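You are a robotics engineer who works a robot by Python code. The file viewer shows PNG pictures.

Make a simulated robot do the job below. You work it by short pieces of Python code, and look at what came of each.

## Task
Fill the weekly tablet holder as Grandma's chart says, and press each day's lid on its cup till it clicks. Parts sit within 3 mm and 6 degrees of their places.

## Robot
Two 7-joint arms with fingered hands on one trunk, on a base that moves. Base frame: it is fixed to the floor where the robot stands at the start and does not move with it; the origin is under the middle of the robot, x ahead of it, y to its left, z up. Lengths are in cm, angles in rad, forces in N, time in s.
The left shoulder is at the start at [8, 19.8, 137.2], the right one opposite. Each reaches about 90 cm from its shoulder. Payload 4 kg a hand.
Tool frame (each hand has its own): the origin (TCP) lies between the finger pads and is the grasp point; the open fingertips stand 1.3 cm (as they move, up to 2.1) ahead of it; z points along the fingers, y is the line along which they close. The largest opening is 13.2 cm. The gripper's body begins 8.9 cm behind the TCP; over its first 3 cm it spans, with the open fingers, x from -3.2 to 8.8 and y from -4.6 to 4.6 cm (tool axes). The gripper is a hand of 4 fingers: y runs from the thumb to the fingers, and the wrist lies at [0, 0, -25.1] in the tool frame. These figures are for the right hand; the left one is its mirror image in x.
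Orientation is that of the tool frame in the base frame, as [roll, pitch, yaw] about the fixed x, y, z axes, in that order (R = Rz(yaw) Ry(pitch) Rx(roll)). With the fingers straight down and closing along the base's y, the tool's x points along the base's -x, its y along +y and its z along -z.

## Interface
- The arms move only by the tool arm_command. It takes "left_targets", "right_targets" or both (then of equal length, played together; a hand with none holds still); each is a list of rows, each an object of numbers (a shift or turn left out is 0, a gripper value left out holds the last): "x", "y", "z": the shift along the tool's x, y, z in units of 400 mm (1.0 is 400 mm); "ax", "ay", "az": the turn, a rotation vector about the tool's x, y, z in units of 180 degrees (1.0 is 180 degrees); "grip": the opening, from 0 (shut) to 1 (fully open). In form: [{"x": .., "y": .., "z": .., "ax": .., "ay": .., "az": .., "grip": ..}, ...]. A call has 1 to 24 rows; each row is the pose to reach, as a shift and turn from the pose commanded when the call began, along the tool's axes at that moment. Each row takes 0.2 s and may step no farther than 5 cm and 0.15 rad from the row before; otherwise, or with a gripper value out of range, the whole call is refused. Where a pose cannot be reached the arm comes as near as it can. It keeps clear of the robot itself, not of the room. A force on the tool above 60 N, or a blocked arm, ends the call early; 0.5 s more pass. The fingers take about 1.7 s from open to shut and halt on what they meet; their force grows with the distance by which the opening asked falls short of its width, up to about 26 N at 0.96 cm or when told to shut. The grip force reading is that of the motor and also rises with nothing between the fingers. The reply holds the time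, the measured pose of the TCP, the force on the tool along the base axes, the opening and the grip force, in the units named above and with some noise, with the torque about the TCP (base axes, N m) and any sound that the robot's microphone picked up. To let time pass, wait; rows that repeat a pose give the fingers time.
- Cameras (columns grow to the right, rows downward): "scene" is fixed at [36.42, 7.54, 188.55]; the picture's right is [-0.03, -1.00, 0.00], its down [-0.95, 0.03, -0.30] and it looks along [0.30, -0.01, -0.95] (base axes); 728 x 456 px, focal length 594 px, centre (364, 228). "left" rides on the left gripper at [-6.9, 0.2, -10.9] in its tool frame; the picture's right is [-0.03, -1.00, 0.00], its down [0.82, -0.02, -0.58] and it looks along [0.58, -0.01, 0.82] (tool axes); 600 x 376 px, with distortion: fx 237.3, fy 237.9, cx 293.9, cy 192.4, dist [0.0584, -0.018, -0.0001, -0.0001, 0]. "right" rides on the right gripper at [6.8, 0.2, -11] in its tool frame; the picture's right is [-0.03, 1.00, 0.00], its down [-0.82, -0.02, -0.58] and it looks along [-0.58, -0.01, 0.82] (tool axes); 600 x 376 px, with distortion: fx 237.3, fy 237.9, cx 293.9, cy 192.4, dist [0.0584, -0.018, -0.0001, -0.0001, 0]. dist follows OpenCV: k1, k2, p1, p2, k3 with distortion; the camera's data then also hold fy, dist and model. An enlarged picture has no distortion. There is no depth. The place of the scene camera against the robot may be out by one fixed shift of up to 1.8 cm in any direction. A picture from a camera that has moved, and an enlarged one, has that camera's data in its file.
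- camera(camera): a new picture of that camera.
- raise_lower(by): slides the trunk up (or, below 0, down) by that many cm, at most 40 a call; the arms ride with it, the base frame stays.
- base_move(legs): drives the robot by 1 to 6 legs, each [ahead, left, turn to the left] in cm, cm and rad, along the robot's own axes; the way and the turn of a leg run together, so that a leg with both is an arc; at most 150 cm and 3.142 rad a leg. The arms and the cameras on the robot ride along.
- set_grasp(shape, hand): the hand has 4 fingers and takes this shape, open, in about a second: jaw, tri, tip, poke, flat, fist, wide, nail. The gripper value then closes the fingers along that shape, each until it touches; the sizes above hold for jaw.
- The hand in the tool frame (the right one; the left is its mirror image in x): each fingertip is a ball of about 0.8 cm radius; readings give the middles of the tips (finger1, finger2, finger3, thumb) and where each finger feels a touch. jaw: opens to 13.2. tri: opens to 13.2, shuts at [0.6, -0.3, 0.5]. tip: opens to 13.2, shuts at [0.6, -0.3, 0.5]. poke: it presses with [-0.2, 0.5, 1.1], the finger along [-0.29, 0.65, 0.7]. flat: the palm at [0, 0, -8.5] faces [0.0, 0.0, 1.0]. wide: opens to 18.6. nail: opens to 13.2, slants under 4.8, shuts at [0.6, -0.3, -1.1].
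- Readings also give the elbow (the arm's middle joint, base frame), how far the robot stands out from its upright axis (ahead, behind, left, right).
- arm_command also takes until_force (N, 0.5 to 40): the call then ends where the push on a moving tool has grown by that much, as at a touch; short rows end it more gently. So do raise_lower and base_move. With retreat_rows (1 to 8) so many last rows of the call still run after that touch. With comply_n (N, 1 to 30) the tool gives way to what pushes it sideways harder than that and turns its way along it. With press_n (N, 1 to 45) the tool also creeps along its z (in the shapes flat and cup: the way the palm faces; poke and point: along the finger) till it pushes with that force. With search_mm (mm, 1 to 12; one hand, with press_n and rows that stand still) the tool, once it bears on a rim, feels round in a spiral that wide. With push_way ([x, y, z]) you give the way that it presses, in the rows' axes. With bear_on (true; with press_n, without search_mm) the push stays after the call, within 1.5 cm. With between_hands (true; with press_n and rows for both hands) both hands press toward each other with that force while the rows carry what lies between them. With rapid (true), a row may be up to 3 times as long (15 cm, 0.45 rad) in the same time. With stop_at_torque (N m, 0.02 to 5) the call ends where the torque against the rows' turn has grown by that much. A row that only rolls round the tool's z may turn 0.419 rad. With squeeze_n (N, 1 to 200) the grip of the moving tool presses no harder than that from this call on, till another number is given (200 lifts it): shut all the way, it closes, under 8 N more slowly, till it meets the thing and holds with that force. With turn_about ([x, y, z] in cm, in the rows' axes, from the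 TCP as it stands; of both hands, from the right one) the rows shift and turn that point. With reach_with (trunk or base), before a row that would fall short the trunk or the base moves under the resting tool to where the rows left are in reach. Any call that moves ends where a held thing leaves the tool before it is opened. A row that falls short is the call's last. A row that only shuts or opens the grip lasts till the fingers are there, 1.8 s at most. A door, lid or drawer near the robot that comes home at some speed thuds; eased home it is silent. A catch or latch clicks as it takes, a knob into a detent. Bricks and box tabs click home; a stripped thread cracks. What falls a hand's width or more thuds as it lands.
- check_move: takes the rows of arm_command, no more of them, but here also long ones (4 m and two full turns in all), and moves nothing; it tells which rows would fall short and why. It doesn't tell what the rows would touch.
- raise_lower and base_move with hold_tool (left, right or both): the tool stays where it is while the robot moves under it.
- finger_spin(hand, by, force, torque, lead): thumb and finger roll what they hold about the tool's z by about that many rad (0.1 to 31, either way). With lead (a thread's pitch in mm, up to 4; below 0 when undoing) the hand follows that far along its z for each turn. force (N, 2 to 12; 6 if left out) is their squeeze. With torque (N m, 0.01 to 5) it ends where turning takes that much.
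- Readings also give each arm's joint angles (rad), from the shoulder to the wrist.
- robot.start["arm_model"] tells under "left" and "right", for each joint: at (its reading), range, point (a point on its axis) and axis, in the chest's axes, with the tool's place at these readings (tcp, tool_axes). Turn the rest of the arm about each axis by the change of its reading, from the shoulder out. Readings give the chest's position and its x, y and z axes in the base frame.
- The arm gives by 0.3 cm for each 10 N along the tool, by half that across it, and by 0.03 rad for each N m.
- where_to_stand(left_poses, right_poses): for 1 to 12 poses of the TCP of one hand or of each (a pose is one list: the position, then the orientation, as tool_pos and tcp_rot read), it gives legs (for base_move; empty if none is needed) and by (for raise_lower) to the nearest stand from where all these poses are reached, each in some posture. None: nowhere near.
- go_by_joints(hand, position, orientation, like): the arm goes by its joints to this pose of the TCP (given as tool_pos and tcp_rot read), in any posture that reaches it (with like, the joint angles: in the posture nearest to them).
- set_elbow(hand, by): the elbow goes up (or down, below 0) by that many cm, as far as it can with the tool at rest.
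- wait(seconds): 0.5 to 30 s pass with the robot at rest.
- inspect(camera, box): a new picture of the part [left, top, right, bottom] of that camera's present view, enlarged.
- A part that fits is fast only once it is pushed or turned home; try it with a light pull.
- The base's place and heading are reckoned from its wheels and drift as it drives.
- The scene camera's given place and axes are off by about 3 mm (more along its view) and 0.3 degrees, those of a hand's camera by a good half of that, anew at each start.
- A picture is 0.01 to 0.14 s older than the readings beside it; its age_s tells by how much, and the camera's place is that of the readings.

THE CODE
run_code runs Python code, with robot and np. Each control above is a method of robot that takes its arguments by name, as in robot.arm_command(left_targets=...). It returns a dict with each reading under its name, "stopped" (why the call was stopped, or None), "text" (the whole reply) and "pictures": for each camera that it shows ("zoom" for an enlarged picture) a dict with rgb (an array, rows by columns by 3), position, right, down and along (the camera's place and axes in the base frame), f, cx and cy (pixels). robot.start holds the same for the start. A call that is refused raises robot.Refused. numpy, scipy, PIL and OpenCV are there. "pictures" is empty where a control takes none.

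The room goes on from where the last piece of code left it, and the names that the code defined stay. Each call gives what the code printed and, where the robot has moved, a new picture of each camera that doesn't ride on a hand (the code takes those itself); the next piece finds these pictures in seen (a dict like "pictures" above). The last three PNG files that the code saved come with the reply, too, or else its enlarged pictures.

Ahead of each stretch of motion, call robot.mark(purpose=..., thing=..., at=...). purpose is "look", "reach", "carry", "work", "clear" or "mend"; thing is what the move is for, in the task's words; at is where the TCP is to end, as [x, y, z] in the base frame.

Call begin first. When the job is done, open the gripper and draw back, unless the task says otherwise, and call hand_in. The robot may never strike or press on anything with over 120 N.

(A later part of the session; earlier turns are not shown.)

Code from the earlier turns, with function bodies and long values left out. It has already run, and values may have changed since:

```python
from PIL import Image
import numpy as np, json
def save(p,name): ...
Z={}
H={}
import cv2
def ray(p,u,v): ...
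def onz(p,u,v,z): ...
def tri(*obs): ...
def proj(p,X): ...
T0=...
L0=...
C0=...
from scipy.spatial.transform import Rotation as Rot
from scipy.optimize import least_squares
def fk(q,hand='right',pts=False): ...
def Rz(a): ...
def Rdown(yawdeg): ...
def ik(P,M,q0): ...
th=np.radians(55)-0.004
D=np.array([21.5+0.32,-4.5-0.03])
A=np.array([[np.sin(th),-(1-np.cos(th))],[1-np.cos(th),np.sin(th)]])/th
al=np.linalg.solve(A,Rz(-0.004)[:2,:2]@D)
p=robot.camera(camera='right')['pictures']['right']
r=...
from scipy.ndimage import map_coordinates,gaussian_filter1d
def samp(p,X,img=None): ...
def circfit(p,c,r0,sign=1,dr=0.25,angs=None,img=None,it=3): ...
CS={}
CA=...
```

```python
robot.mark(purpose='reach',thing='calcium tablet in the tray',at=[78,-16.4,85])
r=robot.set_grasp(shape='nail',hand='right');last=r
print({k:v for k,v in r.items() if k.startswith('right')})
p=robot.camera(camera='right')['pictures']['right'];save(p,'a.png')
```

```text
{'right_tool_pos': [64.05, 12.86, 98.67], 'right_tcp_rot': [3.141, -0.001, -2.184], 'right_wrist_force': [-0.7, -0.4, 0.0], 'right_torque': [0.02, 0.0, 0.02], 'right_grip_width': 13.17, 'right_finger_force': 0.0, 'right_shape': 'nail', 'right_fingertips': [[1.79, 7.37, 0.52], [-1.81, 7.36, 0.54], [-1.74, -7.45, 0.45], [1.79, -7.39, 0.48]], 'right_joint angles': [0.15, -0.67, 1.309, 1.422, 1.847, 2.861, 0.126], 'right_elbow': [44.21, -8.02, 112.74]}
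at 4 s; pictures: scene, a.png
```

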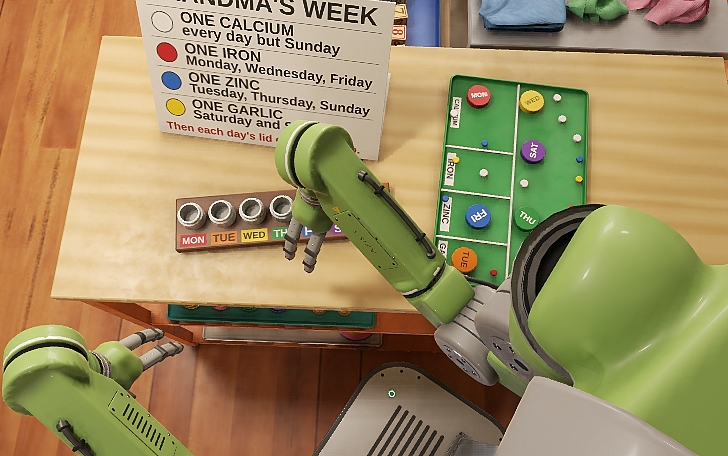

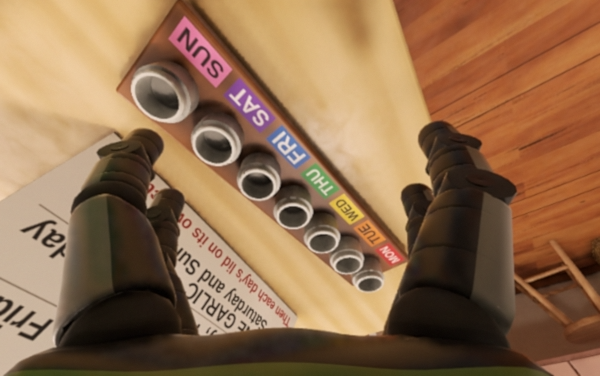

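```python
from scipy.spatial.transform import Slerp
def Rof(r): return Rot.from_euler('xyz',r['right_tcp_rot']).as_matrix()
class St: pass
S=St();S.p=np.array([64.0,12.8,98.67]);S.R=Rdown(np.degrees(np.pi-2.1838));S.g=1.0;S.last=last
def curve(pts,rad):
    pts=[np.array(p,float) for p in pts];out=[pts[0]]
    if np.isscalar(rad): rad=[rad]*len(pts)
    for i in range(1,len(pts)-1):
        a,b,c=pts[i-1],pts[i],pts[i+1]
        la=np.linalg.norm(a-b);lc=np.linalg.norm(c-b)
        da=min(rad[i-1],la*(0.999 if i==1 else 0.5));dc=min(rad[i-1],lc*(0.999 if i==len(pts)-2 else 0.5))
        p0=b+(a-b)/la*da;p2=b+(c-b)/lc*dc
        out+=list(np.linspace(out[-1],p0,20)[1:])
        out+=[(1-t)**2*p0+2*t*(1-t)*b+t*t*p2 for t in np.linspace(0,1,30)[1:]]
    out+=list(np.linspace(out[-1],pts[-1],20)[1:])
    return np.array(out)
def plan(wps,R=None,g=None,vmax=4.7,v0=1.0,v1=0.8,acc=1.6,rad=6,gspan=(0,1),rspan=(0.0,1.0),nmin=1):
    P=curve([S.p]+list(wps),rad);s=np.r_[0,np.cumsum(np.linalg.norm(np.diff(P,axis=0),axis=1))];L=s[-1]
    R=S.R if R is None else R;rv=Rot.from_matrix(S.R.T@R).as_rotvec()
    n=nmin
    while True:
        i=np.arange(n);v=np.minimum(vmax,np.minimum(v0+acc*i,v1+acc*(n-1-i)))
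        if v.sum()>=L-1e-9:
            f=np.cumsum(v)/v.sum();fr=np.clip((f-rspan[0])/(rspan[1]-rspan[0]),0,1)
            if np.diff(np.r_[0,fr]).max()*np.linalg.norm(rv)<0.145: break
        n+=1
    out=[]
    for k in range(n):
        p=np.array([np.interp(f[k]*L,s,P[:,j]) for j in range(3)])
        gg=None if g is None else S.g+(g-S.g)*np.clip(((k+1)/n-gspan[0])/(gspan[1]-gspan[0]),0,1)
        out.append((p,S.R@Rot.from_rotvec(rv*fr[k]).as_matrix(),gg))
    return out
def rows(poses):
    o=[]
    for p,R,g in poses:
        d=S.R.T@(p-S.p)/40;a=Rot.from_matrix(S.R.T@R).as_rotvec()/np.pi
        row=dict(x=float(d[0]),y=float(d[1]),z=float(d[2]),ax=float(a[0]),ay=float(a[1]),az=float(a[2]))
        if g is not None: row['grip']=float(np.clip(g,0,1))
        o.append(row)
    return o
def brief(r,tag=''):
    e=np.array(r['right_tool_pos'])-S.p;er=Rot.from_matrix(Rof(r)@S.R.T).as_rotvec()
    print(tag,'t',r['clock'],'pos',r['right_tool_pos'],'err',e,'rot err mrad',np.round(er*1e3),'F',r['right_wrist_force'],'w',r['right_grip_width'],'ff',r['right_finger_force'],'stop',r['stopped'])
    ex=[l for l in r['text'].split('\n') if not l.startswith(('left_','right_','clock','trunk tr','robot x','stands out','chest '))]
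    if ex: print('   ',ex)
def run(poses,tag='',**kw):
    while poses:
        ch,poses=poses[:24],poses[24:]
        r=robot.arm_command(right_targets=rows(ch),**kw);S.last=r
        S.p,S.R=ch[-1][0].copy(),ch[-1][1].copy()
        if ch[-1][2] is not None: S.g=ch[-1][2]
        brief(r,tag)
        if r['stopped'] or 'press_n' in kw:
            S.p=np.array(r['right_tool_pos'],float)
            if r['stopped']: break
    return r
def snap(name=None):
    p=robot.camera(camera='right')['pictures']['right']
    if name: save(p,name+'.png')
    return p
def zoom(box,name=None,cam='right'):
    p=robot.inspect(camera=cam,box=[int(round(b)) for b in box])['pictures']['zoom']
    if name: save(p,name+'.png')
    return p
pl=plan([[73,-3,98.6],[77.3,-17,97]],R=Rdown(80),g=2.5/13.2,rad=10)
print(len(pl),robot.check_move(right_targets=rows(pl))['text'])
```

```text
10 every row is in reach
right fingertips at the last pose, as now bent (base frame): [[69.7, -17.4, 96.6], [70.3, -13.9, 96.6], [84.9, -16.5, 96.5], [84.3, -20.0, 96.6]]
at 4 s; pictures: scene
```

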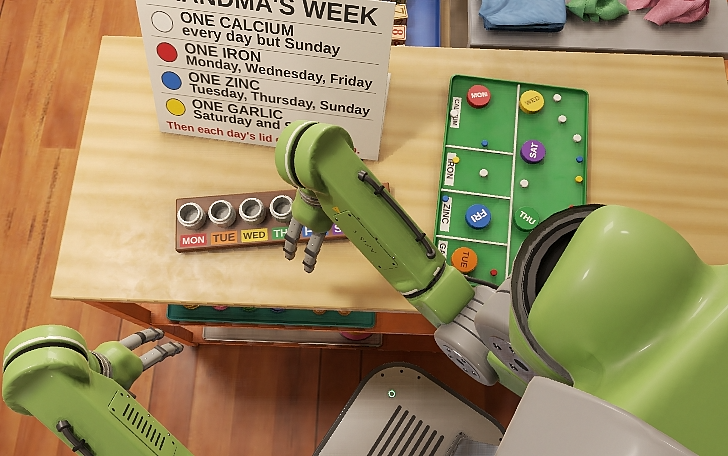

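```python
r=run(pl);print(r['text'])
H['b']=snap('a')
```

```text
t 5.4 pos [65.12, 10.44, 98.88] err [-12.18  27.44   1.88] rot err mrad [  -3.    3. -408.] F [-0.6, 0.6, 0.5] w 10.85 ff 0.0 stop None
    ["right hand out of reach, approached as far as the arm can: row 2 (row 2: the arm would meet the robot's body; short by 0.8 cm and 0.017 rad)", "right joints allow a turn about the tool's z of: [2.967, 0.0]"]
clock: 5.4
left_tool_pos: [39.82, 40.95, 98.73]
left_tcp_rot: [-3.141, -0.001, -2.182]
left_wrist_force: [-1.0, -0.5, -0.2]
left_torque: [0.02, 0.0, 0.02]
left_grip_width: 13.21
left_finger_force: 0.1
left_shape: jaw
left_fingertips: [[-1.82, 7.38, 0.47], [1.82, 7.44, 0.48], [1.78, -7.41, 0.51], [-1.77, -7.44, 0.54]]
left_joint angles: [-0.204, -0.202, 1.08, 1.178, 1.857, 2.848, -2.651]
left_elbow: [18.74, 21.03, 112.88]
right_tool_pos: [65.12, 10.44, 98.88]
right_tcp_rot: [3.14, -0.004, -2.153]
right_wrist_force: [-0.6, 0.6, 0.5]
right_torque: [0.01, 0.02, 0.01]
right_grip_width: 10.85
right_finger_force: 0.0
right_shape: nail
right_fingertips: [[1.77, 6.26, 0.45], [-1.82, 6.37, 0.41], [-1.78, -6.33, 0.5], [1.78, -6.31, 0.51]]
right_joint angles: [0.234, -0.728, 1.346, 1.436, 1.869, 2.836, 0.031]
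right_elbow: [43.56, -8.57, 113.41]
right hand out of reach, approached as far as the arm can: row 2 (row 2: the arm would meet the robot's body; short by 0.8 cm and 0.017 rad)
right joints allow a turn about the tool's z of: [2.967, 0.0]
trunk travel left (down, up): [-78.2, 5.8]
robot x, y, heading: [22.02, -4.74, 0.959]
stands out: [57.3, 27.5, 27.7, 34.5]
chest position: [21.9, -4.75, 137.19]
chest axes: [[0.5749, 0.8182, -0.0015], [-0.8182, 0.5749, 0.0004], [0.0012, 0.001, 1.0]]
at 5 s; pictures: scene, a.png
```

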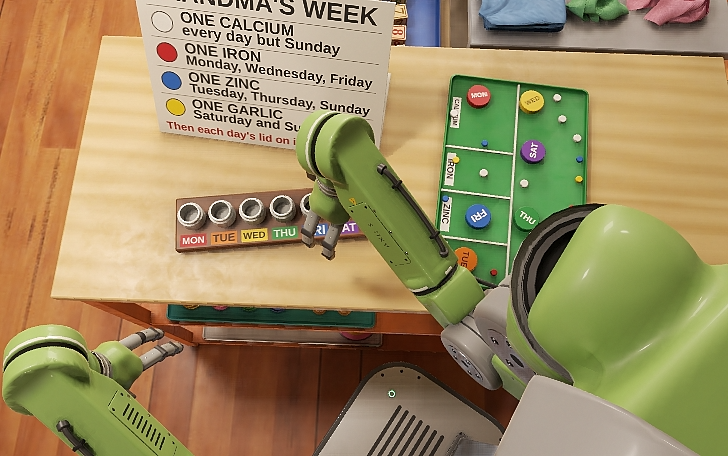

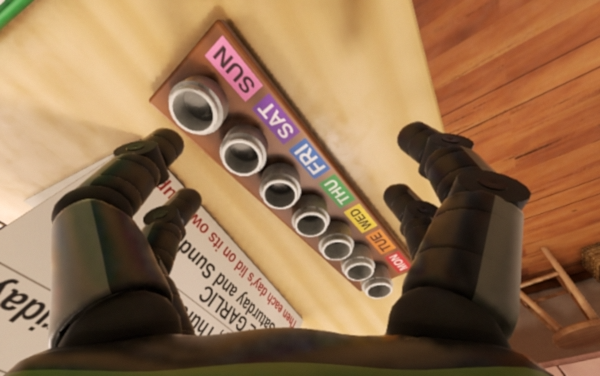

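```python
def resync(r=None):
    r=r or S.last;S.p=np.array(r['right_tool_pos'],float);S.R=Rof(r);S.g=r['right_grip_width']/13.2
resync()
def chk(wps,yaw=80):
    t=robot.check_move(right_targets=rows([(np.array(w,float),Rdown(yaw),None) for w in wps]))['text']
    return '\n'.join(l for l in t.split('\n') if not l.startswith('right fingertips'))
via=[[73,3,94],[77,-16,93]]
for k,p in dict(w5=[78,-16.4,85.5],r1=[58.7,-16.4,85.5],TUE=[61,-11.2,86],SUN=[60.2,-22.7,86],FRI=[69,-14.4,86],b3=[73,-8.7,85.5],w1=[93.6,-32.6,85.5],MON=[94,-17,86]).items():
    print(k,chk(via+[[p[0],p[1],p[2]+5],p]))
print('MONcup',chk([[69.4,38,93],[69.4,38,90]],90))
```

```text
w5 every row is in reach
r1 every row is in reach
TUE every row is in reach
SUN every row is in reach
FRI every row is in reach
b3 every row is in reach
w1 every row is in reach
MON every row is in reach
MONcup every row is in reach
at 5 s; pictures: scene
```

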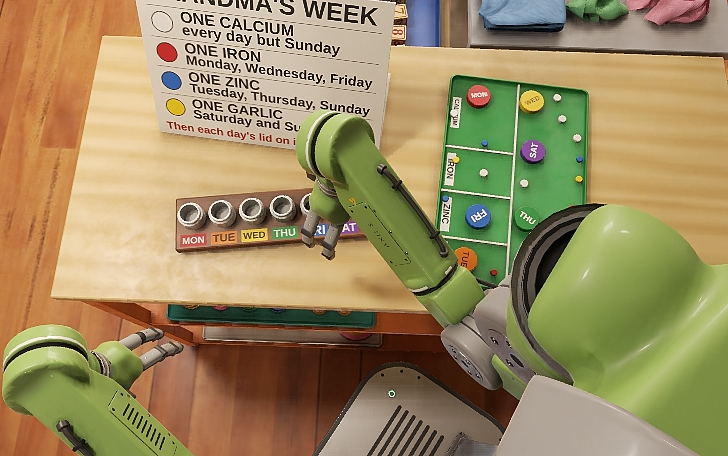

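```python
S.R=Rdown(np.degrees(np.pi-2.153))
pl=plan([[72.5,4,94.5],[77.3,-17,94.5]],R=Rdown(80),g=2.5/13.2,rad=8)
r=run(pl);print(r['text'])
H['b']=snap('a')
```

```text
t 8.0 pos [77.37, -16.77, 94.3] err [ 0.07  0.23 -0.2 ] rot err mrad [4. 5. 2.] F [-0.3, -0.4, -0.2] w 2.75 ff 7.6 stop None
    ["right joints allow a turn about the tool's z of: [4.189, -2.094]"]
clock: 8.0
left_tool_pos: [39.86, 40.94, 98.74]
left_tcp_rot: [3.141, -0.001, -2.182]
left_wrist_force: [0.3, 0.6, 0.3]
left_torque: [0.0, 0.0, 0.04]
left_grip_width: 13.21
left_finger_force: 0.1
left_shape: jaw
left_fingertips: [[-1.82, 7.38, 0.47], [1.82, 7.44, 0.48], [1.78, -7.41, 0.51], [-1.77, -7.44, 0.54]]
left_joint angles: [-0.202, -0.195, 1.061, 1.19, 1.866, 2.84, -2.644]
left_elbow: [19.0, 21.52, 112.73]
right_tool_pos: [77.37, -16.77, 94.3]
right_tcp_rot: [3.136, 0.003, -1.743]
right_wrist_force: [-0.3, -0.4, -0.2]
right_torque: [-0.03, 0.0, -0.03]
right_grip_width: 2.75
right_finger_force: 7.6
right_shape: nail
right_fingertips: [[1.79, 2.02, -1.0], [-1.78, 2.07, -1.18], [-1.84, -2.1, -1.0], [1.81, -2.02, -1.0]]
right_joint angles: [1.164, -0.564, 1.351, 1.082, 2.241, 2.389, -0.934]
right_elbow: [47.86, -10.88, 114.19]
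right joints allow a turn about the tool's z of: [4.189, -2.094]
trunk travel left (down, up): [-78.2, 5.8]
robot x, y, heading: [22.02, -4.74, 0.959]
stands out: [57.3, 27.5, 27.7, 60.1]
chest position: [21.85, -4.86, 137.51]
chest axes: [[0.5749, 0.8182, -0.0014], [-0.8182, 0.5749, 0.0007], [0.0014, 0.0007, 1.0]]
at 8 s; pictures: scene, a.png
```

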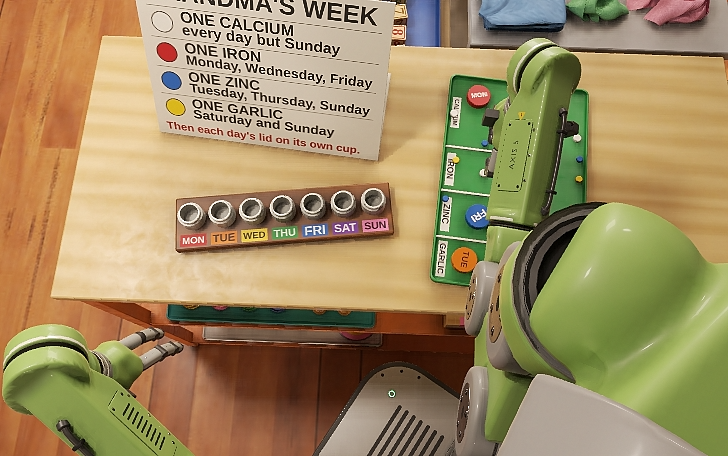

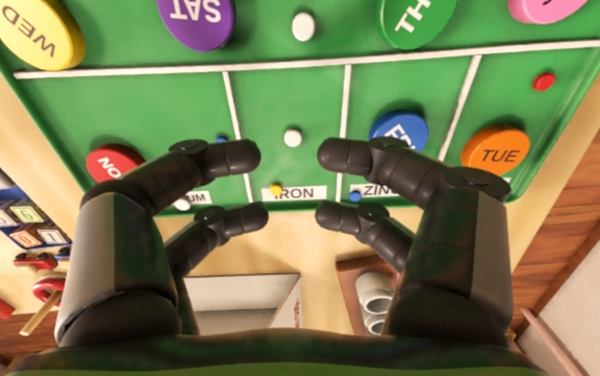

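```python
Z['b1']=zoom([160,110,420,273],'b1');Z['b2']=zoom([130,0,470,213],'b2');Z['b3']=zoom([340,0,600,200],'b3')
```

```text
at 8 s; pictures: b1.png, b2.png, b3.png
```

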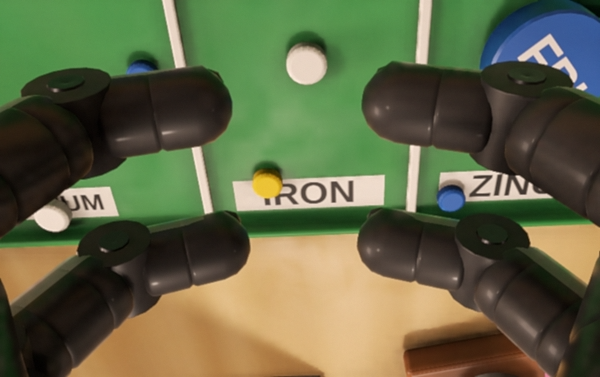

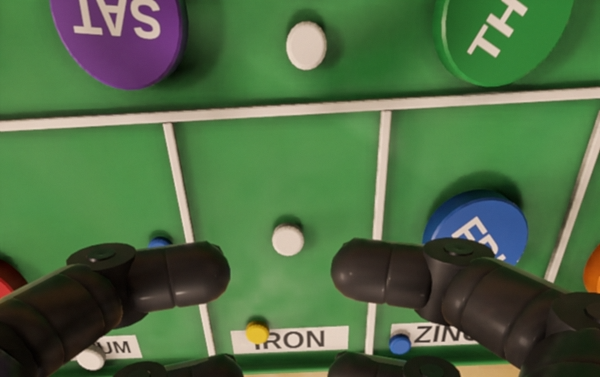

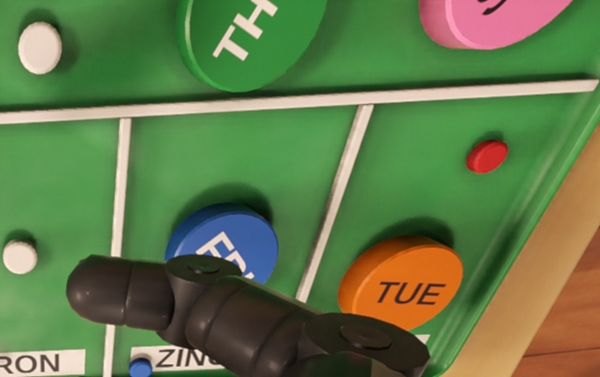

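```python
def totool(p,X,r=None):
    r=r or S.last
    return (np.atleast_2d(X)-np.array(r['right_tool_pos']))@Rof(r)
def ray_tool(p,u,v):
    if p.get('dist') is not None:
        K=np.array([[p['f'],0,p['cx']],[0,p['fy'],p['cy']],[0,0,1]]);xy=cv2.undistortPoints(np.array([[[u,v]]],float),K,np.array(p['dist']))[0,0]
    else: xy=[(u-p['cx'])/p['f'],(v-p['cy'])/p['f']]
    return CAMt['along']+xy[0]*CAMt['right']+xy[1]*CAMt['down']
Rr=Rof(S.last);pb=H['b']
CAMt={k:Rr.T@pb[k] for k in('right','down','along')};CAMt['position']=Rr.T@(pb['position']-np.array(S.last['right_tool_pos']))
print({k:np.round(v,4).tolist() for k,v in CAMt.items()})
def onx(p,u,v,x):
    d=ray_tool(p,u,v);o=CAMt['position'];return o+d*(x-o[0])/d[0]
print('joint',onx(Z['b1'],65,82,2.7),onx(Z['b1'],527,78,2.7),onx(Z['b1'],113,238,-0.9),onx(Z['b1'],492,230,-0.9))
print('tip',onx(Z['b1'],192,104,1.8),onx(Z['b1'],403,100,1.8),'nail',onx(Z['b1'],215,70,1.8+0.3),onx(Z['b1'],380,66,1.8+0.3))
tp=dict(Z['b1']);tp.update(CAMt)
print(proj(tp,np.array(S.last['right_fingertips'])))
# scale match between scene and hand views
obs={'w5':('b1',306.5,64.5),'y1':('b1',266.5,185),'b3':('b1',451,199),'w6':('b2',306,45),'r1':('b3',488,157),'w4':('b1',50,217)}
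for z in (84.5,85,85.5,86):
    A=np.array([onz(Z[T0[k][0]],*T0[k][1:],z-1.1)[:2] for k in obs]);B=np.array([onz(Z[o[0]],*o[1:],z)[:2] for o in obs.values()])
    a=(A-A.mean(0))@[1,1j];b=(B-B.mean(0))@[1,1j];m=(a.conj()@b)/(a.conj()@a)
    print(z,'scale',round(abs(m),4),'rot',round(np.degrees(np.angle(m)),2),'shift',B.mean(0)-A.mean(0),'res',np.abs(b-m*a))
```

```text
{'right': [-0.0284, 0.9997, 0.0028], 'down': [-0.818, -0.0217, -0.5749], 'along': [-0.5747, -0.0186, 0.8182], 'position': [6.9541, 0.0851, -11.0906]}
joint [ 2.7  -4.72 -1.26] [ 2.7   3.94 -1.61] [-0.9  -4.54 -1.6 ] [-0.9   3.89 -1.59]
tip [ 1.8  -2.55 -0.49] [ 1.8   1.88 -0.55] nail [ 2.1  -2.18  0.58] [2.1  1.5  0.56]
[[412.88 110.16]
 [404.1  249.52]
 [229.61 249.86]
 [213.71 114.11]]
84.5 scale 1.0475 rot 0.58 shift [-2.21  1.29] res [0.05 0.03 0.07 0.07 0.05 0.06]
85 scale 1.0273 rot 0.58 shift [-2.    0.94] res [0.05 0.03 0.07 0.07 0.05 0.06]
85.5 scale 1.0069 rot 0.58 shift [-1.8   0.59] res [0.05 0.03 0.06 0.07 0.04 0.06]
86 scale 0.9863 rot 0.58 shift [-1.6   0.24] res [0.04 0.03 0.06 0.07 0.04 0.06]
at 8 s; pictures: none, as the robot has not moved
```

```python
r=robot.camera(camera='right');print(r.keys())
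ps=[robot.camera(camera='right')['pictures']['right'] for i in range(12)]
print(np.std([p['position'] for p in ps],0),np.std([p['along'] for p in ps],0)*1e3)
print(S.last['clock'],r.get('clock'))
print(ps[0]['position'].tolist(),ps[0]['along'].tolist(),ps[1]['position'].tolist())
# camera in the tool frame from the start readings (tool exactly down)
r0=robot.start;R0=Rof(r0);p0=H['right']
print(R0.T@(p0['position']-np.array(r0['right_tool_pos'])),[(R0.T@p0[k]).round(4).tolist() for k in('right','down','along')])
```

```text
dict_keys(['stopped', 'text', 'taken', 'pictures'])
[0. 0. 0.] [0. 0. 0.]
8.0 None
[76.15, -23.65, 105.37] [0.1127, 0.5662, -0.8166] [76.15, -23.65, 105.37]
[  6.84   0.12 -11.07] [[-0.0267, 0.9997, 0.001], [-0.8178, -0.0213, -0.5751], [-0.5749, -0.0162, 0.8181]]
at 8 s; pictures: none, as the robot has not moved
```

```python
from PIL import ImageDraw
al=np.array([-0.575,-0.0155,0.8180]);al/=np.linalg.norm(al);rt=np.array([-0.0263,0.9997,0.0005]);rt-=al*(rt@al);rt/=np.linalg.norm(rt);dn=np.cross(al,rt)
CAM=dict(position=np.array([6.83,0.17,-11.03]),right=rt,down=dn,along=al);print(CAM)
def astool(p):
    q=dict(p);q.update(CAM);return q
def sil(p,c,r,n=60):
    d=c-p['position'];L=np.linalg.norm(d);d/=L;a=np.cross(d,[0,1,0]);a/=np.linalg.norm(a);b=np.cross(d,a)
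    t=np.linspace(0,2*np.pi,n);rr=r*np.sqrt(1-r*r/L/L)
    return c-d*r*r/L+rr*(np.outer(np.cos(t),a)+np.outer(np.sin(t),b))
def overlay(p,curves,name,sc=2,col=(0,255,255)):
    im=Image.fromarray(np.asarray(p['rgb']).astype(np.uint8));im=im.resize((im.width*sc,im.height*sc),Image.BICUBIC);d=ImageDraw.Draw(im)
    for c in curves:
        for u,v in proj(p,c)*sc: d.ellipse([u-1,v-1,u+1,v+1],fill=col)
    im.save(name+'.png')
q=astool(Z['b1'])
overlay(q,[sil(q,np.array(c),0.8) for c in S.last['right_fingertips']],'o1')
q=astool(H['a'])
overlay(q,[sil(q,np.array(c),0.8,30) for c in robot.start['right_fingertips']],'o2')
```

```text
{'position': array([  6.83,   0.17, -11.03]), 'right': array([-0.03,  1.  ,  0.  ]), 'down': array([-0.82, -0.02, -0.58]), 'along': array([-0.58, -0.02,  0.82])}
at 8 s; pictures: o1.png, o2.png
```

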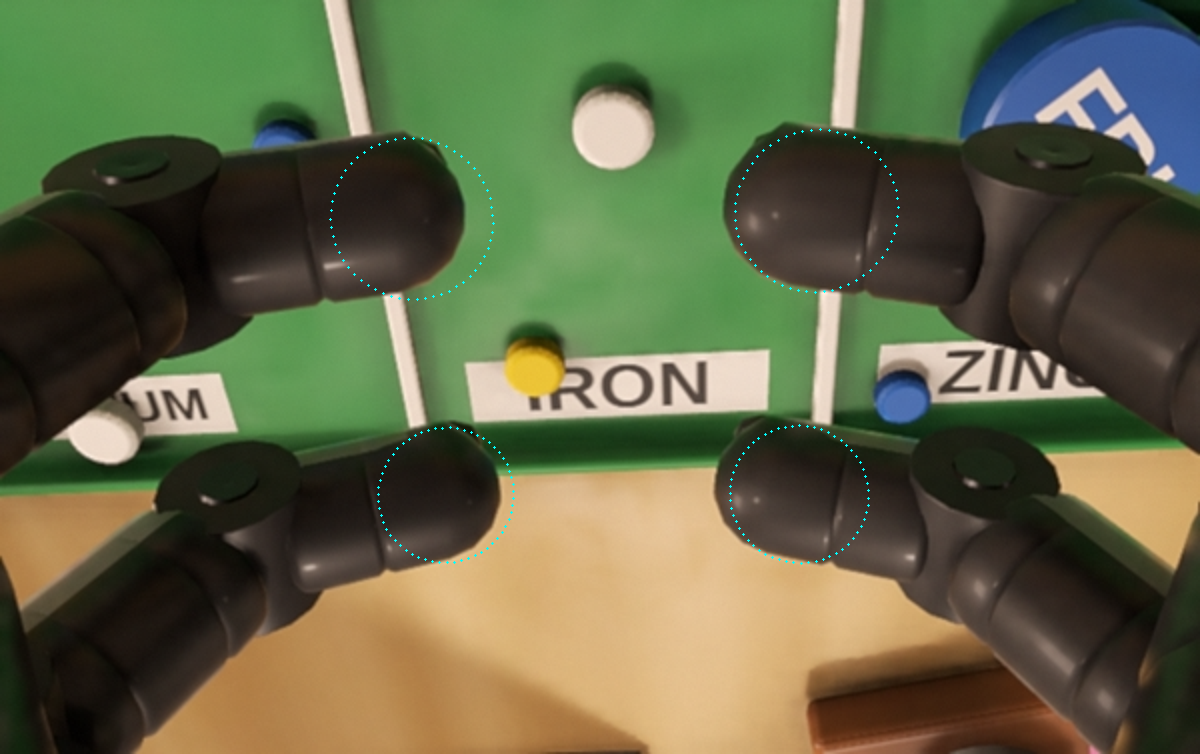

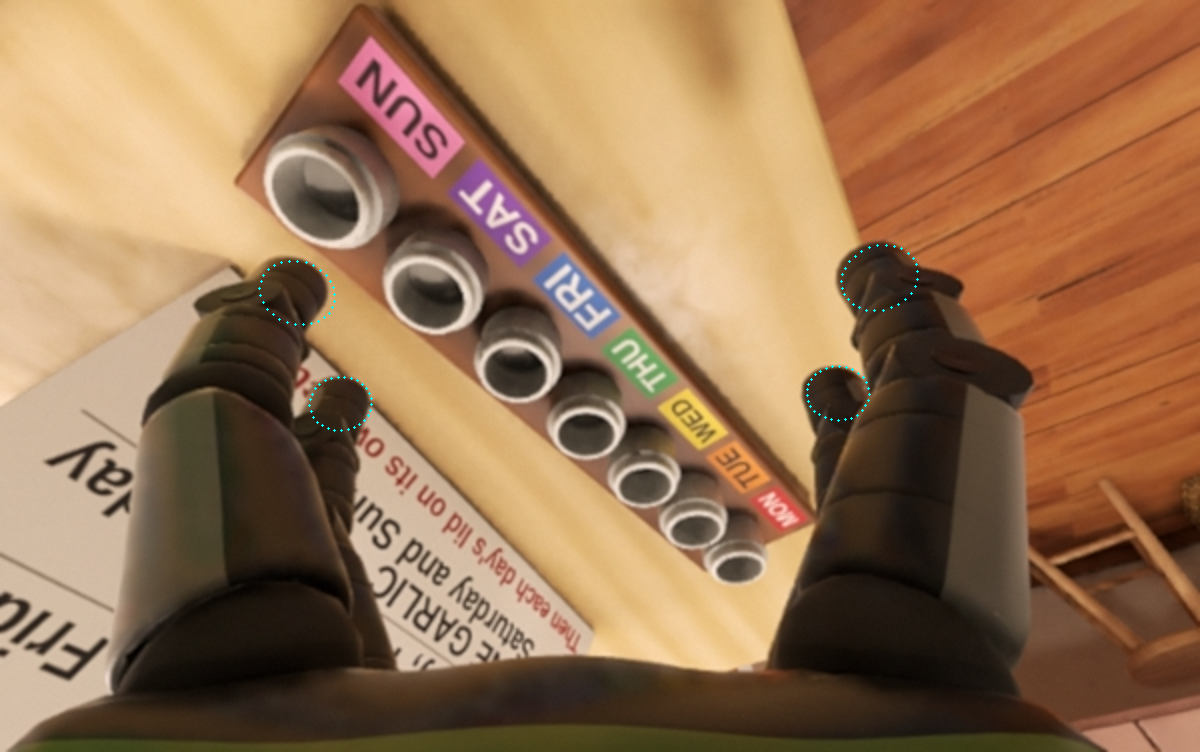

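```python
CAM['position']=np.array([6.8,0.32,-11.05])
Z['c1']=zoom([240,160,340,223],'c1');Z['c2']=zoom([490,50,590,113],'c2')
Z['c3']=zoom([455,55,576,131],'c3',cam='scene') if False else zoom([430,92,551,168],'c3',cam='scene')
```

```text
at 8 s; pictures: c1.png, c2.png, c3.png
```

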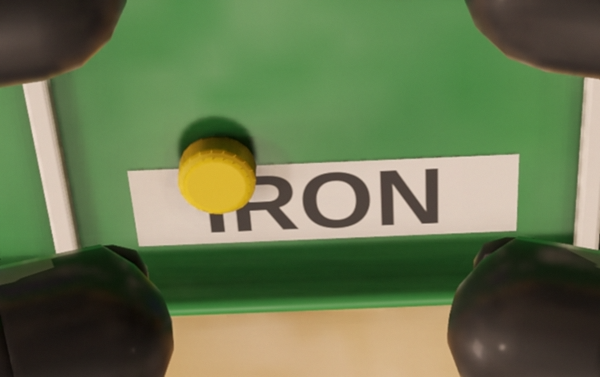

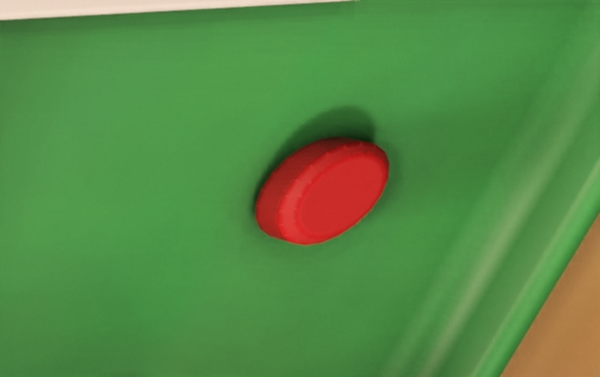

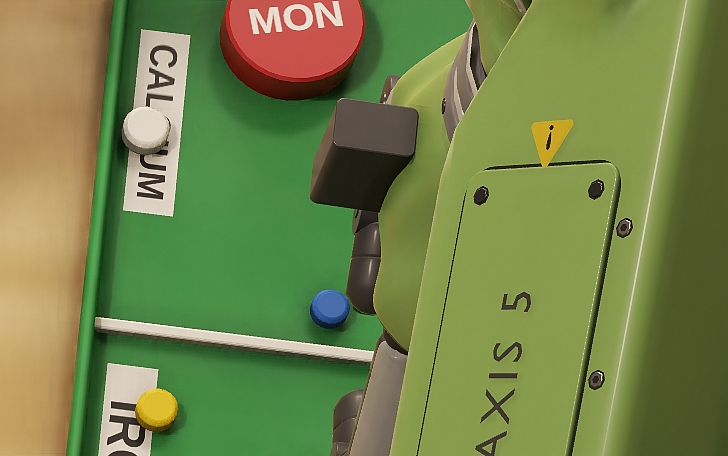

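```python
from scipy import ndimage as ndi
def world(p,P=None,R=None):
    P=S.p if P is None else P;R=S.R if R is None else R
    q=dict(p);q['position']=P+R@CAM['position']
    for k in('right','down','along'): q[k]=R@CAM[k]
    return q
def feat(p,col):
    im=np.asarray(p['rgb'],float)+6;R_,G_,B_=im[...,0],im[...,1],im[...,2]
    if col=='r': return (R_-G_)/(R_+G_)-0.12
    if col=='b': return (B_-G_)/(B_+G_)-0.04
    if col=='y': return np.minimum((R_-G_)/(R_+G_)+0.06,(G_-B_)/(G_+B_)-0.25)
    if col=='w': return np.minimum((R_-G_)/(R_+G_)+0.1,0.2-(G_-B_)/(G_+B_))
def blob(p,col,u,v):
    m=feat(p,col)>0;m=ndi.binary_fill_holes(ndi.binary_opening(m,iterations=1));lab,n=ndi.label(m)
    l=lab[int(v),int(u)]
    if l==0: return None
    return lab==l
TH=np.linspace(0,2*np.pi,48,endpoint=False);DIRS=np.stack([np.cos(TH),np.sin(TH)],1)
def cyl(c,r,h,ch=0.12,n=48):
    t=np.linspace(0,2*np.pi,n,endpoint=False);d=np.stack([np.cos(t),np.sin(t),0*t],1);c=np.array(c,float)
    return np.vstack([c+d*rr+[0,0,-dz] for rr,dz in[(r-ch,0),(r,ch),(r,h-ch),(r-ch,h)]])
def support(m):
    v,u=np.nonzero(m);return (np.stack([u+.5,v+.5],1)@DIRS.T).max(0)+0.4
def fitcyl(p,m,c0,r0,h0,free=True,ch=0.12):
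    s=support(m)
    def f(x):
        r,h=(x[2],x[3]) if free else (r0,h0)
        return (proj(p,cyl([x[0],x[1],c0[2]],r,h,ch))@DIRS.T).max(0)-s
    o=least_squares(f,[c0[0],c0[1]]+([r0,h0] if free else []),loss='soft_l1');return o.x,np.abs(o.fun).mean()
Pm,Rm=np.array(S.last['right_tool_pos']),Rof(S.last)
for n,col,u,v in[('c1','y',216,180),('c2','r',335,195),('b1','w',306,64),('b2','w',306,45)]:
    q=world(Z[n],Pm,Rm);m=blob(q,col,u,v);x,e=fitcyl(q,m,onz(q,u,v,85.65),0.7,0.6);print(n,col,x,round(e,2))
TS={}
for k,(n,u,v) in T0.items():
    m=blob(Z[n],k[0],u,v);x,e=fitcyl(Z[n],m,onz(Z[n],u,v,84.55),0.7,0.6);print(k,x,round(e,2));TS[k]=x
for k,col in[('MON','r'),('FRI','b'),('TUE','r'),('WED','y'),('SAT','b')]:
    n,u,v=L0[k];m=blob(Z[n],col,u,v);x,e=fitcyl(Z[n],m,onz(Z[n],u,v,85.3),2.3,1.4);print(k,x,round(e,2))
```

```text
c1 y [ 80.32 -10.29   0.67   0.67] 0.59
c2 r [ 58.14 -15.78   0.61   0.63] 0.33
b1 w [ 77.55 -15.37   0.82   0.48] 0.29
b2 w [ 75.28 -22.93   0.8   15.05] 0.15
w1 [ 95.22 -32.15   0.75   0.72] 0.37
w2 [ 90.55 -32.58   0.75   0.73] 0.39
w3 [ 86.36 -34.92   0.77   0.65] 0.36
w4 [ 94.53 -12.58   1.29   8.24] 5.75
w5 [ 79.6  -16.24   0.76   0.67] 0.44
w6 [ 77.26 -23.7    0.77   0.65] 0.35
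b1 [ 85.76 -17.     0.6    0.55] 0.13
b2 [ 81.96 -34.81   0.6    0.58] 0.17
b3 [74.58 -8.67  0.62  0.48] 0.14
y1 [ 82.4  -11.19   0.67   0.66] 0.46
y2 [ 77.85 -34.12   0.67   0.64] 0.23
r1 [ 60.29 -16.4    0.62   0.51] 0.15
r2 [ 70.46 -28.94   0.61   0.58] 0.15
r3 [ 72.09 -32.04   0.61   0.56] 0.18
MON [ 95.7  -16.56   2.29   1.42] 0.29
FRI [ 70.81 -14.37   2.27   1.33] 0.87
TUE [ 62.6  -11.17   2.29   1.23] 0.76
WED [ 94.19 -26.85   2.33   1.32] 0.45
SAT [ 83.6  -25.93   2.26   1.46] 0.73
at 8 s; pictures: none, as the robot has not moved
```

```python
Z['n1']=zoom([170,125,270,188]);Z['n2']=zoom([180,185,280,248]);Z['n3']=zoom([310,120,410,183]);Z['n4']=zoom([305,185,405,248])
def bright(p,g=0.5): return (255*(np.asarray(p['rgb'])/255.)**g).astype(np.uint8)
Image.fromarray(np.vstack([np.hstack([bright(Z['n1']),bright(Z['n3'])]),np.hstack([bright(Z['n2']),bright(Z['n4'])])])).save('n.png')
print(Z['n1']['rgb'].shape)
```

```text
(377, 600, 3)
at 8 s; pictures: n.png
```

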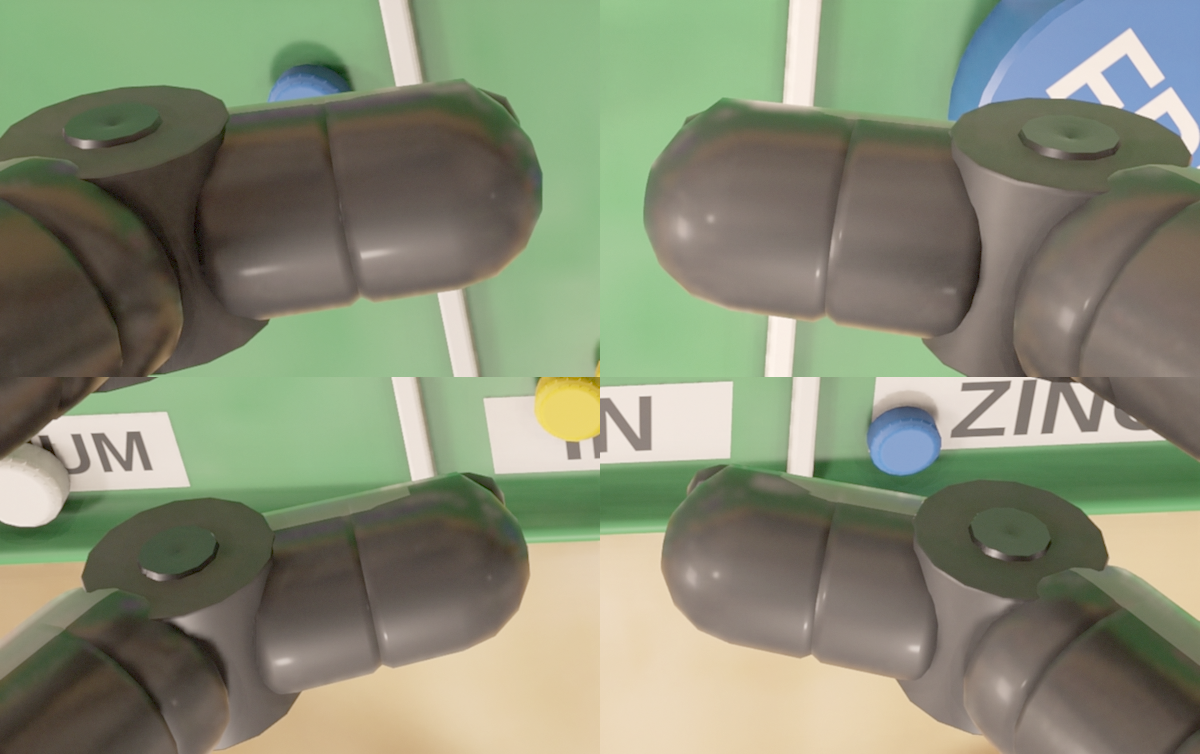

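```python
def AB(pa,ua,va,pb,ub,vb):
    a=astool(Z[pa]);b=astool(Z[pb]);b['position']=b['position']+[3.6,0,0];return tri((a,ua,va),(b,ub,vb))
print('joint L',AB('n1',112,124,'n2',178,175));print('joint R',AB('n3',470,135,'n4',410,154))
print('nail L',AB('n1',503,97,'n2',493,103),AB('n1',519,124,'n2',504,128));print('nail R',AB('n3',87,122,'n4',93,100))
def onxt(n,u,v,x):
    o,d=ray(astool(Z[n]),u,v);return o+d*(x-o[0])/d[0]
for w in(0.75,0.85,0.95): print(w,onxt('n1',112,124,1.8+w),onxt('n2',178,175,-1.8+w),onxt('n3',470,135,1.8+w),onxt('n4',410,154,-1.8+w))
for w in (0,0.2,0.4): print('nail',w,onxt('n1',503,97,1.8+w),onxt('n2',493,103,-1.8+w),onxt('n3',87,122,1.8+w),onxt('n4',93,100,-1.8+w))
Z['d1']=zoom([440,40,540,103],'d1');Z['d2']=zoom([0,50,100,113],'d2');Z['d3']=zoom([315,165,415,228],'d3')
```

```text
joint L (array([ 2.92, -3.99, -2.13]), [np.float64(0.006164291612792626), np.float64(0.006164291612791728)])
joint R (array([ 2.75,  4.05, -1.9 ]), [np.float64(0.00772065035460418), np.float64(0.007720650354604241)])
nail L (array([ 2.37, -1.64, -0.52]), [np.float64(0.010322419096030842), np.float64(0.010322419096030525)]) (array([ 2.22, -1.52, -0.7 ]), [np.float64(0.0022404591037234775), np.float64(0.002240459103724024)])
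nail R (array([ 2.33,  1.58, -0.53]), [np.float64(0.0254585528064567), np.float64(0.02545855280645695)])
0.75 [ 2.55 -4.41 -1.27] [-1.05 -4.2  -1.68] [ 2.55  4.24 -1.45] [-1.05  4.14 -1.66]
0.85 [ 2.65 -4.3  -1.5 ] [-0.95 -4.14 -1.8 ] [ 2.65  4.15 -1.67] [-0.95  4.09 -1.78]
0.95 [ 2.75 -4.19 -1.73] [-0.85 -4.09 -1.92] [ 2.75  4.06 -1.9 ] [-0.85  4.04 -1.9 ]
nail 0 [ 1.8  -1.91  0.84] [-1.8  -1.77  0.23] [1.8  1.76 0.72] [-1.8   1.64  0.17]
nail 0.2 [ 2.   -1.82  0.36] [-1.6  -1.72 -0.03] [2.   1.7  0.25] [-1.6   1.6  -0.09]
nail 0.4 [ 2.2  -1.73 -0.12] [-1.4  -1.67 -0.29] [ 2.2   1.64 -0.22] [-1.4   1.57 -0.36]
at 8 s; pictures: d1.png, d2.png, d3.png
```

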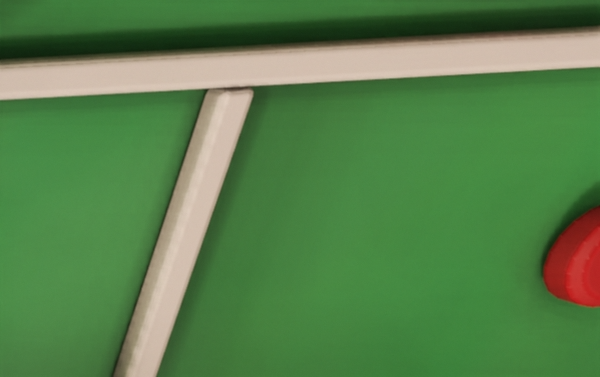

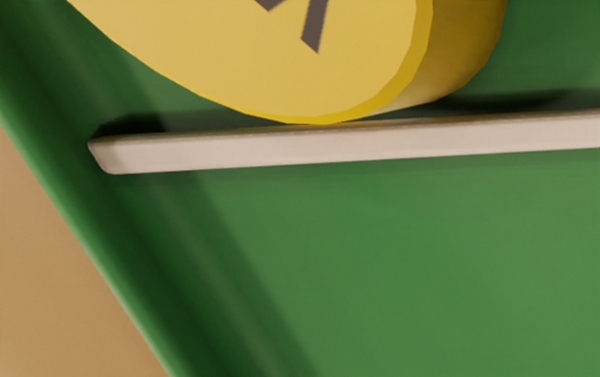

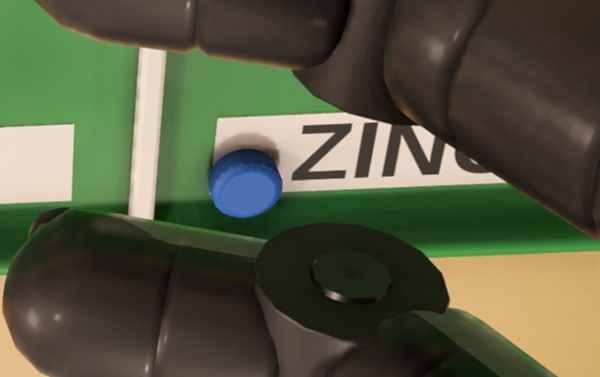

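```python
HT={'w':0.68,'y':0.64,'r':0.56,'b':0.56};RT={'w':0.76,'y':0.67,'r':0.61,'b':0.61}
FS=83.9   # tray floor in the scene camera's frame
for k,(n,u,v) in T0.items():
    if k=='w4': TS[k]=onz(Z[n],87,196,FS+0.68)[:2];continue
    m=blob(Z[n],k[0],u,v);x,e=fitcyl(Z[n],m,onz(Z[n],u,v,FS+HT[k[0]]),RT[k[0]],HT[k[0]],free=False);TS[k]=x
hb={'y1':('c1',216,180),'r1':('c2',335,195),'w5':('b1',306,64),'w6':('b2',306,45),'b3':('d3',247,188)}
for FZ in(84.8,85.0,85.2):
    B=[]
    for k,(n,u,v) in hb.items():
        q=world(Z[n],Pm,Rm);m=blob(q,k[0],u,v);x,e=fitcyl(q,m,onz(q,u,v,FZ+HT[k[0]]),RT[k[0]],HT[k[0]],free=False);B.append(x)
    A=np.array([TS[k] for k in hb]);B=np.array(B)
    a=(A-A.mean(0))@[1,1j];b=(B-B.mean(0))@[1,1j];m=(a.conj()@b)/(a.conj()@a)
    print(FZ,abs(m),np.degrees(np.angle(m)),B.mean(0)-A.mean(0),np.abs(b-m*a))
    if FZ==85.0: XF=(A.mean(0),B.mean(0),m/abs(m))
FZ=85.0
def s2a(p):
    z=((np.array(p[:2])-XF[0])@[1,1j])*XF[2];return XF[1]+[z.real,z.imag]
# arm-frame copy of the scene camera
def sceneA(p):
    q=dict(p);Rr=Rz(np.angle(XF[2]));q['position']=np.r_[s2a(p['position']),p['position'][2]+FZ-FS]
    for k in('right','down','along'): q[k]=Rr@p[k]
    return q
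# left wall: outer rim edge seen in both cameras
qs=sceneA(Z['t2']);qh=world(Z['c1'],Pm,Rm)
for h in(0.6,0.8,1.0,1.2,1.4):
    a,b=onz(qs,56,50,FZ+h),onz(qs,19,420,FZ+h);d=(b-a)/np.linalg.norm(b-a);nn=np.array([d[1],-d[0],0])
    print(h,'hand outer',(onz(qh,300,307,FZ+h)-a)@nn,'floor edge',(onz(qh,300,241,FZ)-a)@nn,'scene inner',(onz(qs,69,50,FZ+h)-a)@nn,np.degrees(np.arctan2(d[1],d[0])))
def ortho(q,x0,x1,y0,y1,z,ppc=25):
    xs=np.arange(x1,x0,-1/ppc);ys=np.arange(y1,y0,-1/ppc);X=np.stack(list(np.meshgrid(xs,ys,indexing='ij'))+[np.full((len(xs),len(ys)),z)],-1)
    return samp(q,X)
ims=[ortho(sceneA(Z[n]),52,101,-40,-2,FZ+0.3,22) for n in('t1','t2','t3')]
o=ims[1].copy()
for im in(ims[0],ims[2]): o=np.where(np.isnan(o),im,o)
ORT=np.nan_to_num(o).astype(np.uint8);Image.fromarray(ORT).save('ort.png')
```

```text
84.8 1.0196879931643987 0.5751196564770675 [-2.13  0.9 ] [0.04 0.02 0.04 0.02 0.01]
85.0 1.0095877453663642 0.5726464840059213 [-2.09  0.82] [0.04 0.02 0.04 0.02 0.01]
85.2 0.9994833544666494 0.5726903022382466 [-2.06  0.73] [0.04 0.02 0.03 0.02 0.01]
0.6 hand outer 0.018913476600069482 floor edge -1.0128849953169803 scene inner -0.542105627012599 171.60206867997678
0.8 hand outer -0.16398685854384656 floor edge -1.02938172300028 scene inner -0.5410636171576968 171.60206867997678
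1.0 hand outer -0.3468871936877633 floor edge -1.0458784506835748 scene inner -0.5400216073027947 171.60206867997678
1.2 hand outer -0.5297875288316792 floor edge -1.0623751783668687 scene inner -0.5389795974478925 171.60206867997678
1.4 hand outer -0.7126878639755994 floor edge -1.0788719060501686 scene inner -0.5379375875929959 171.60206867997678
at 8 s; pictures: ort.png
```

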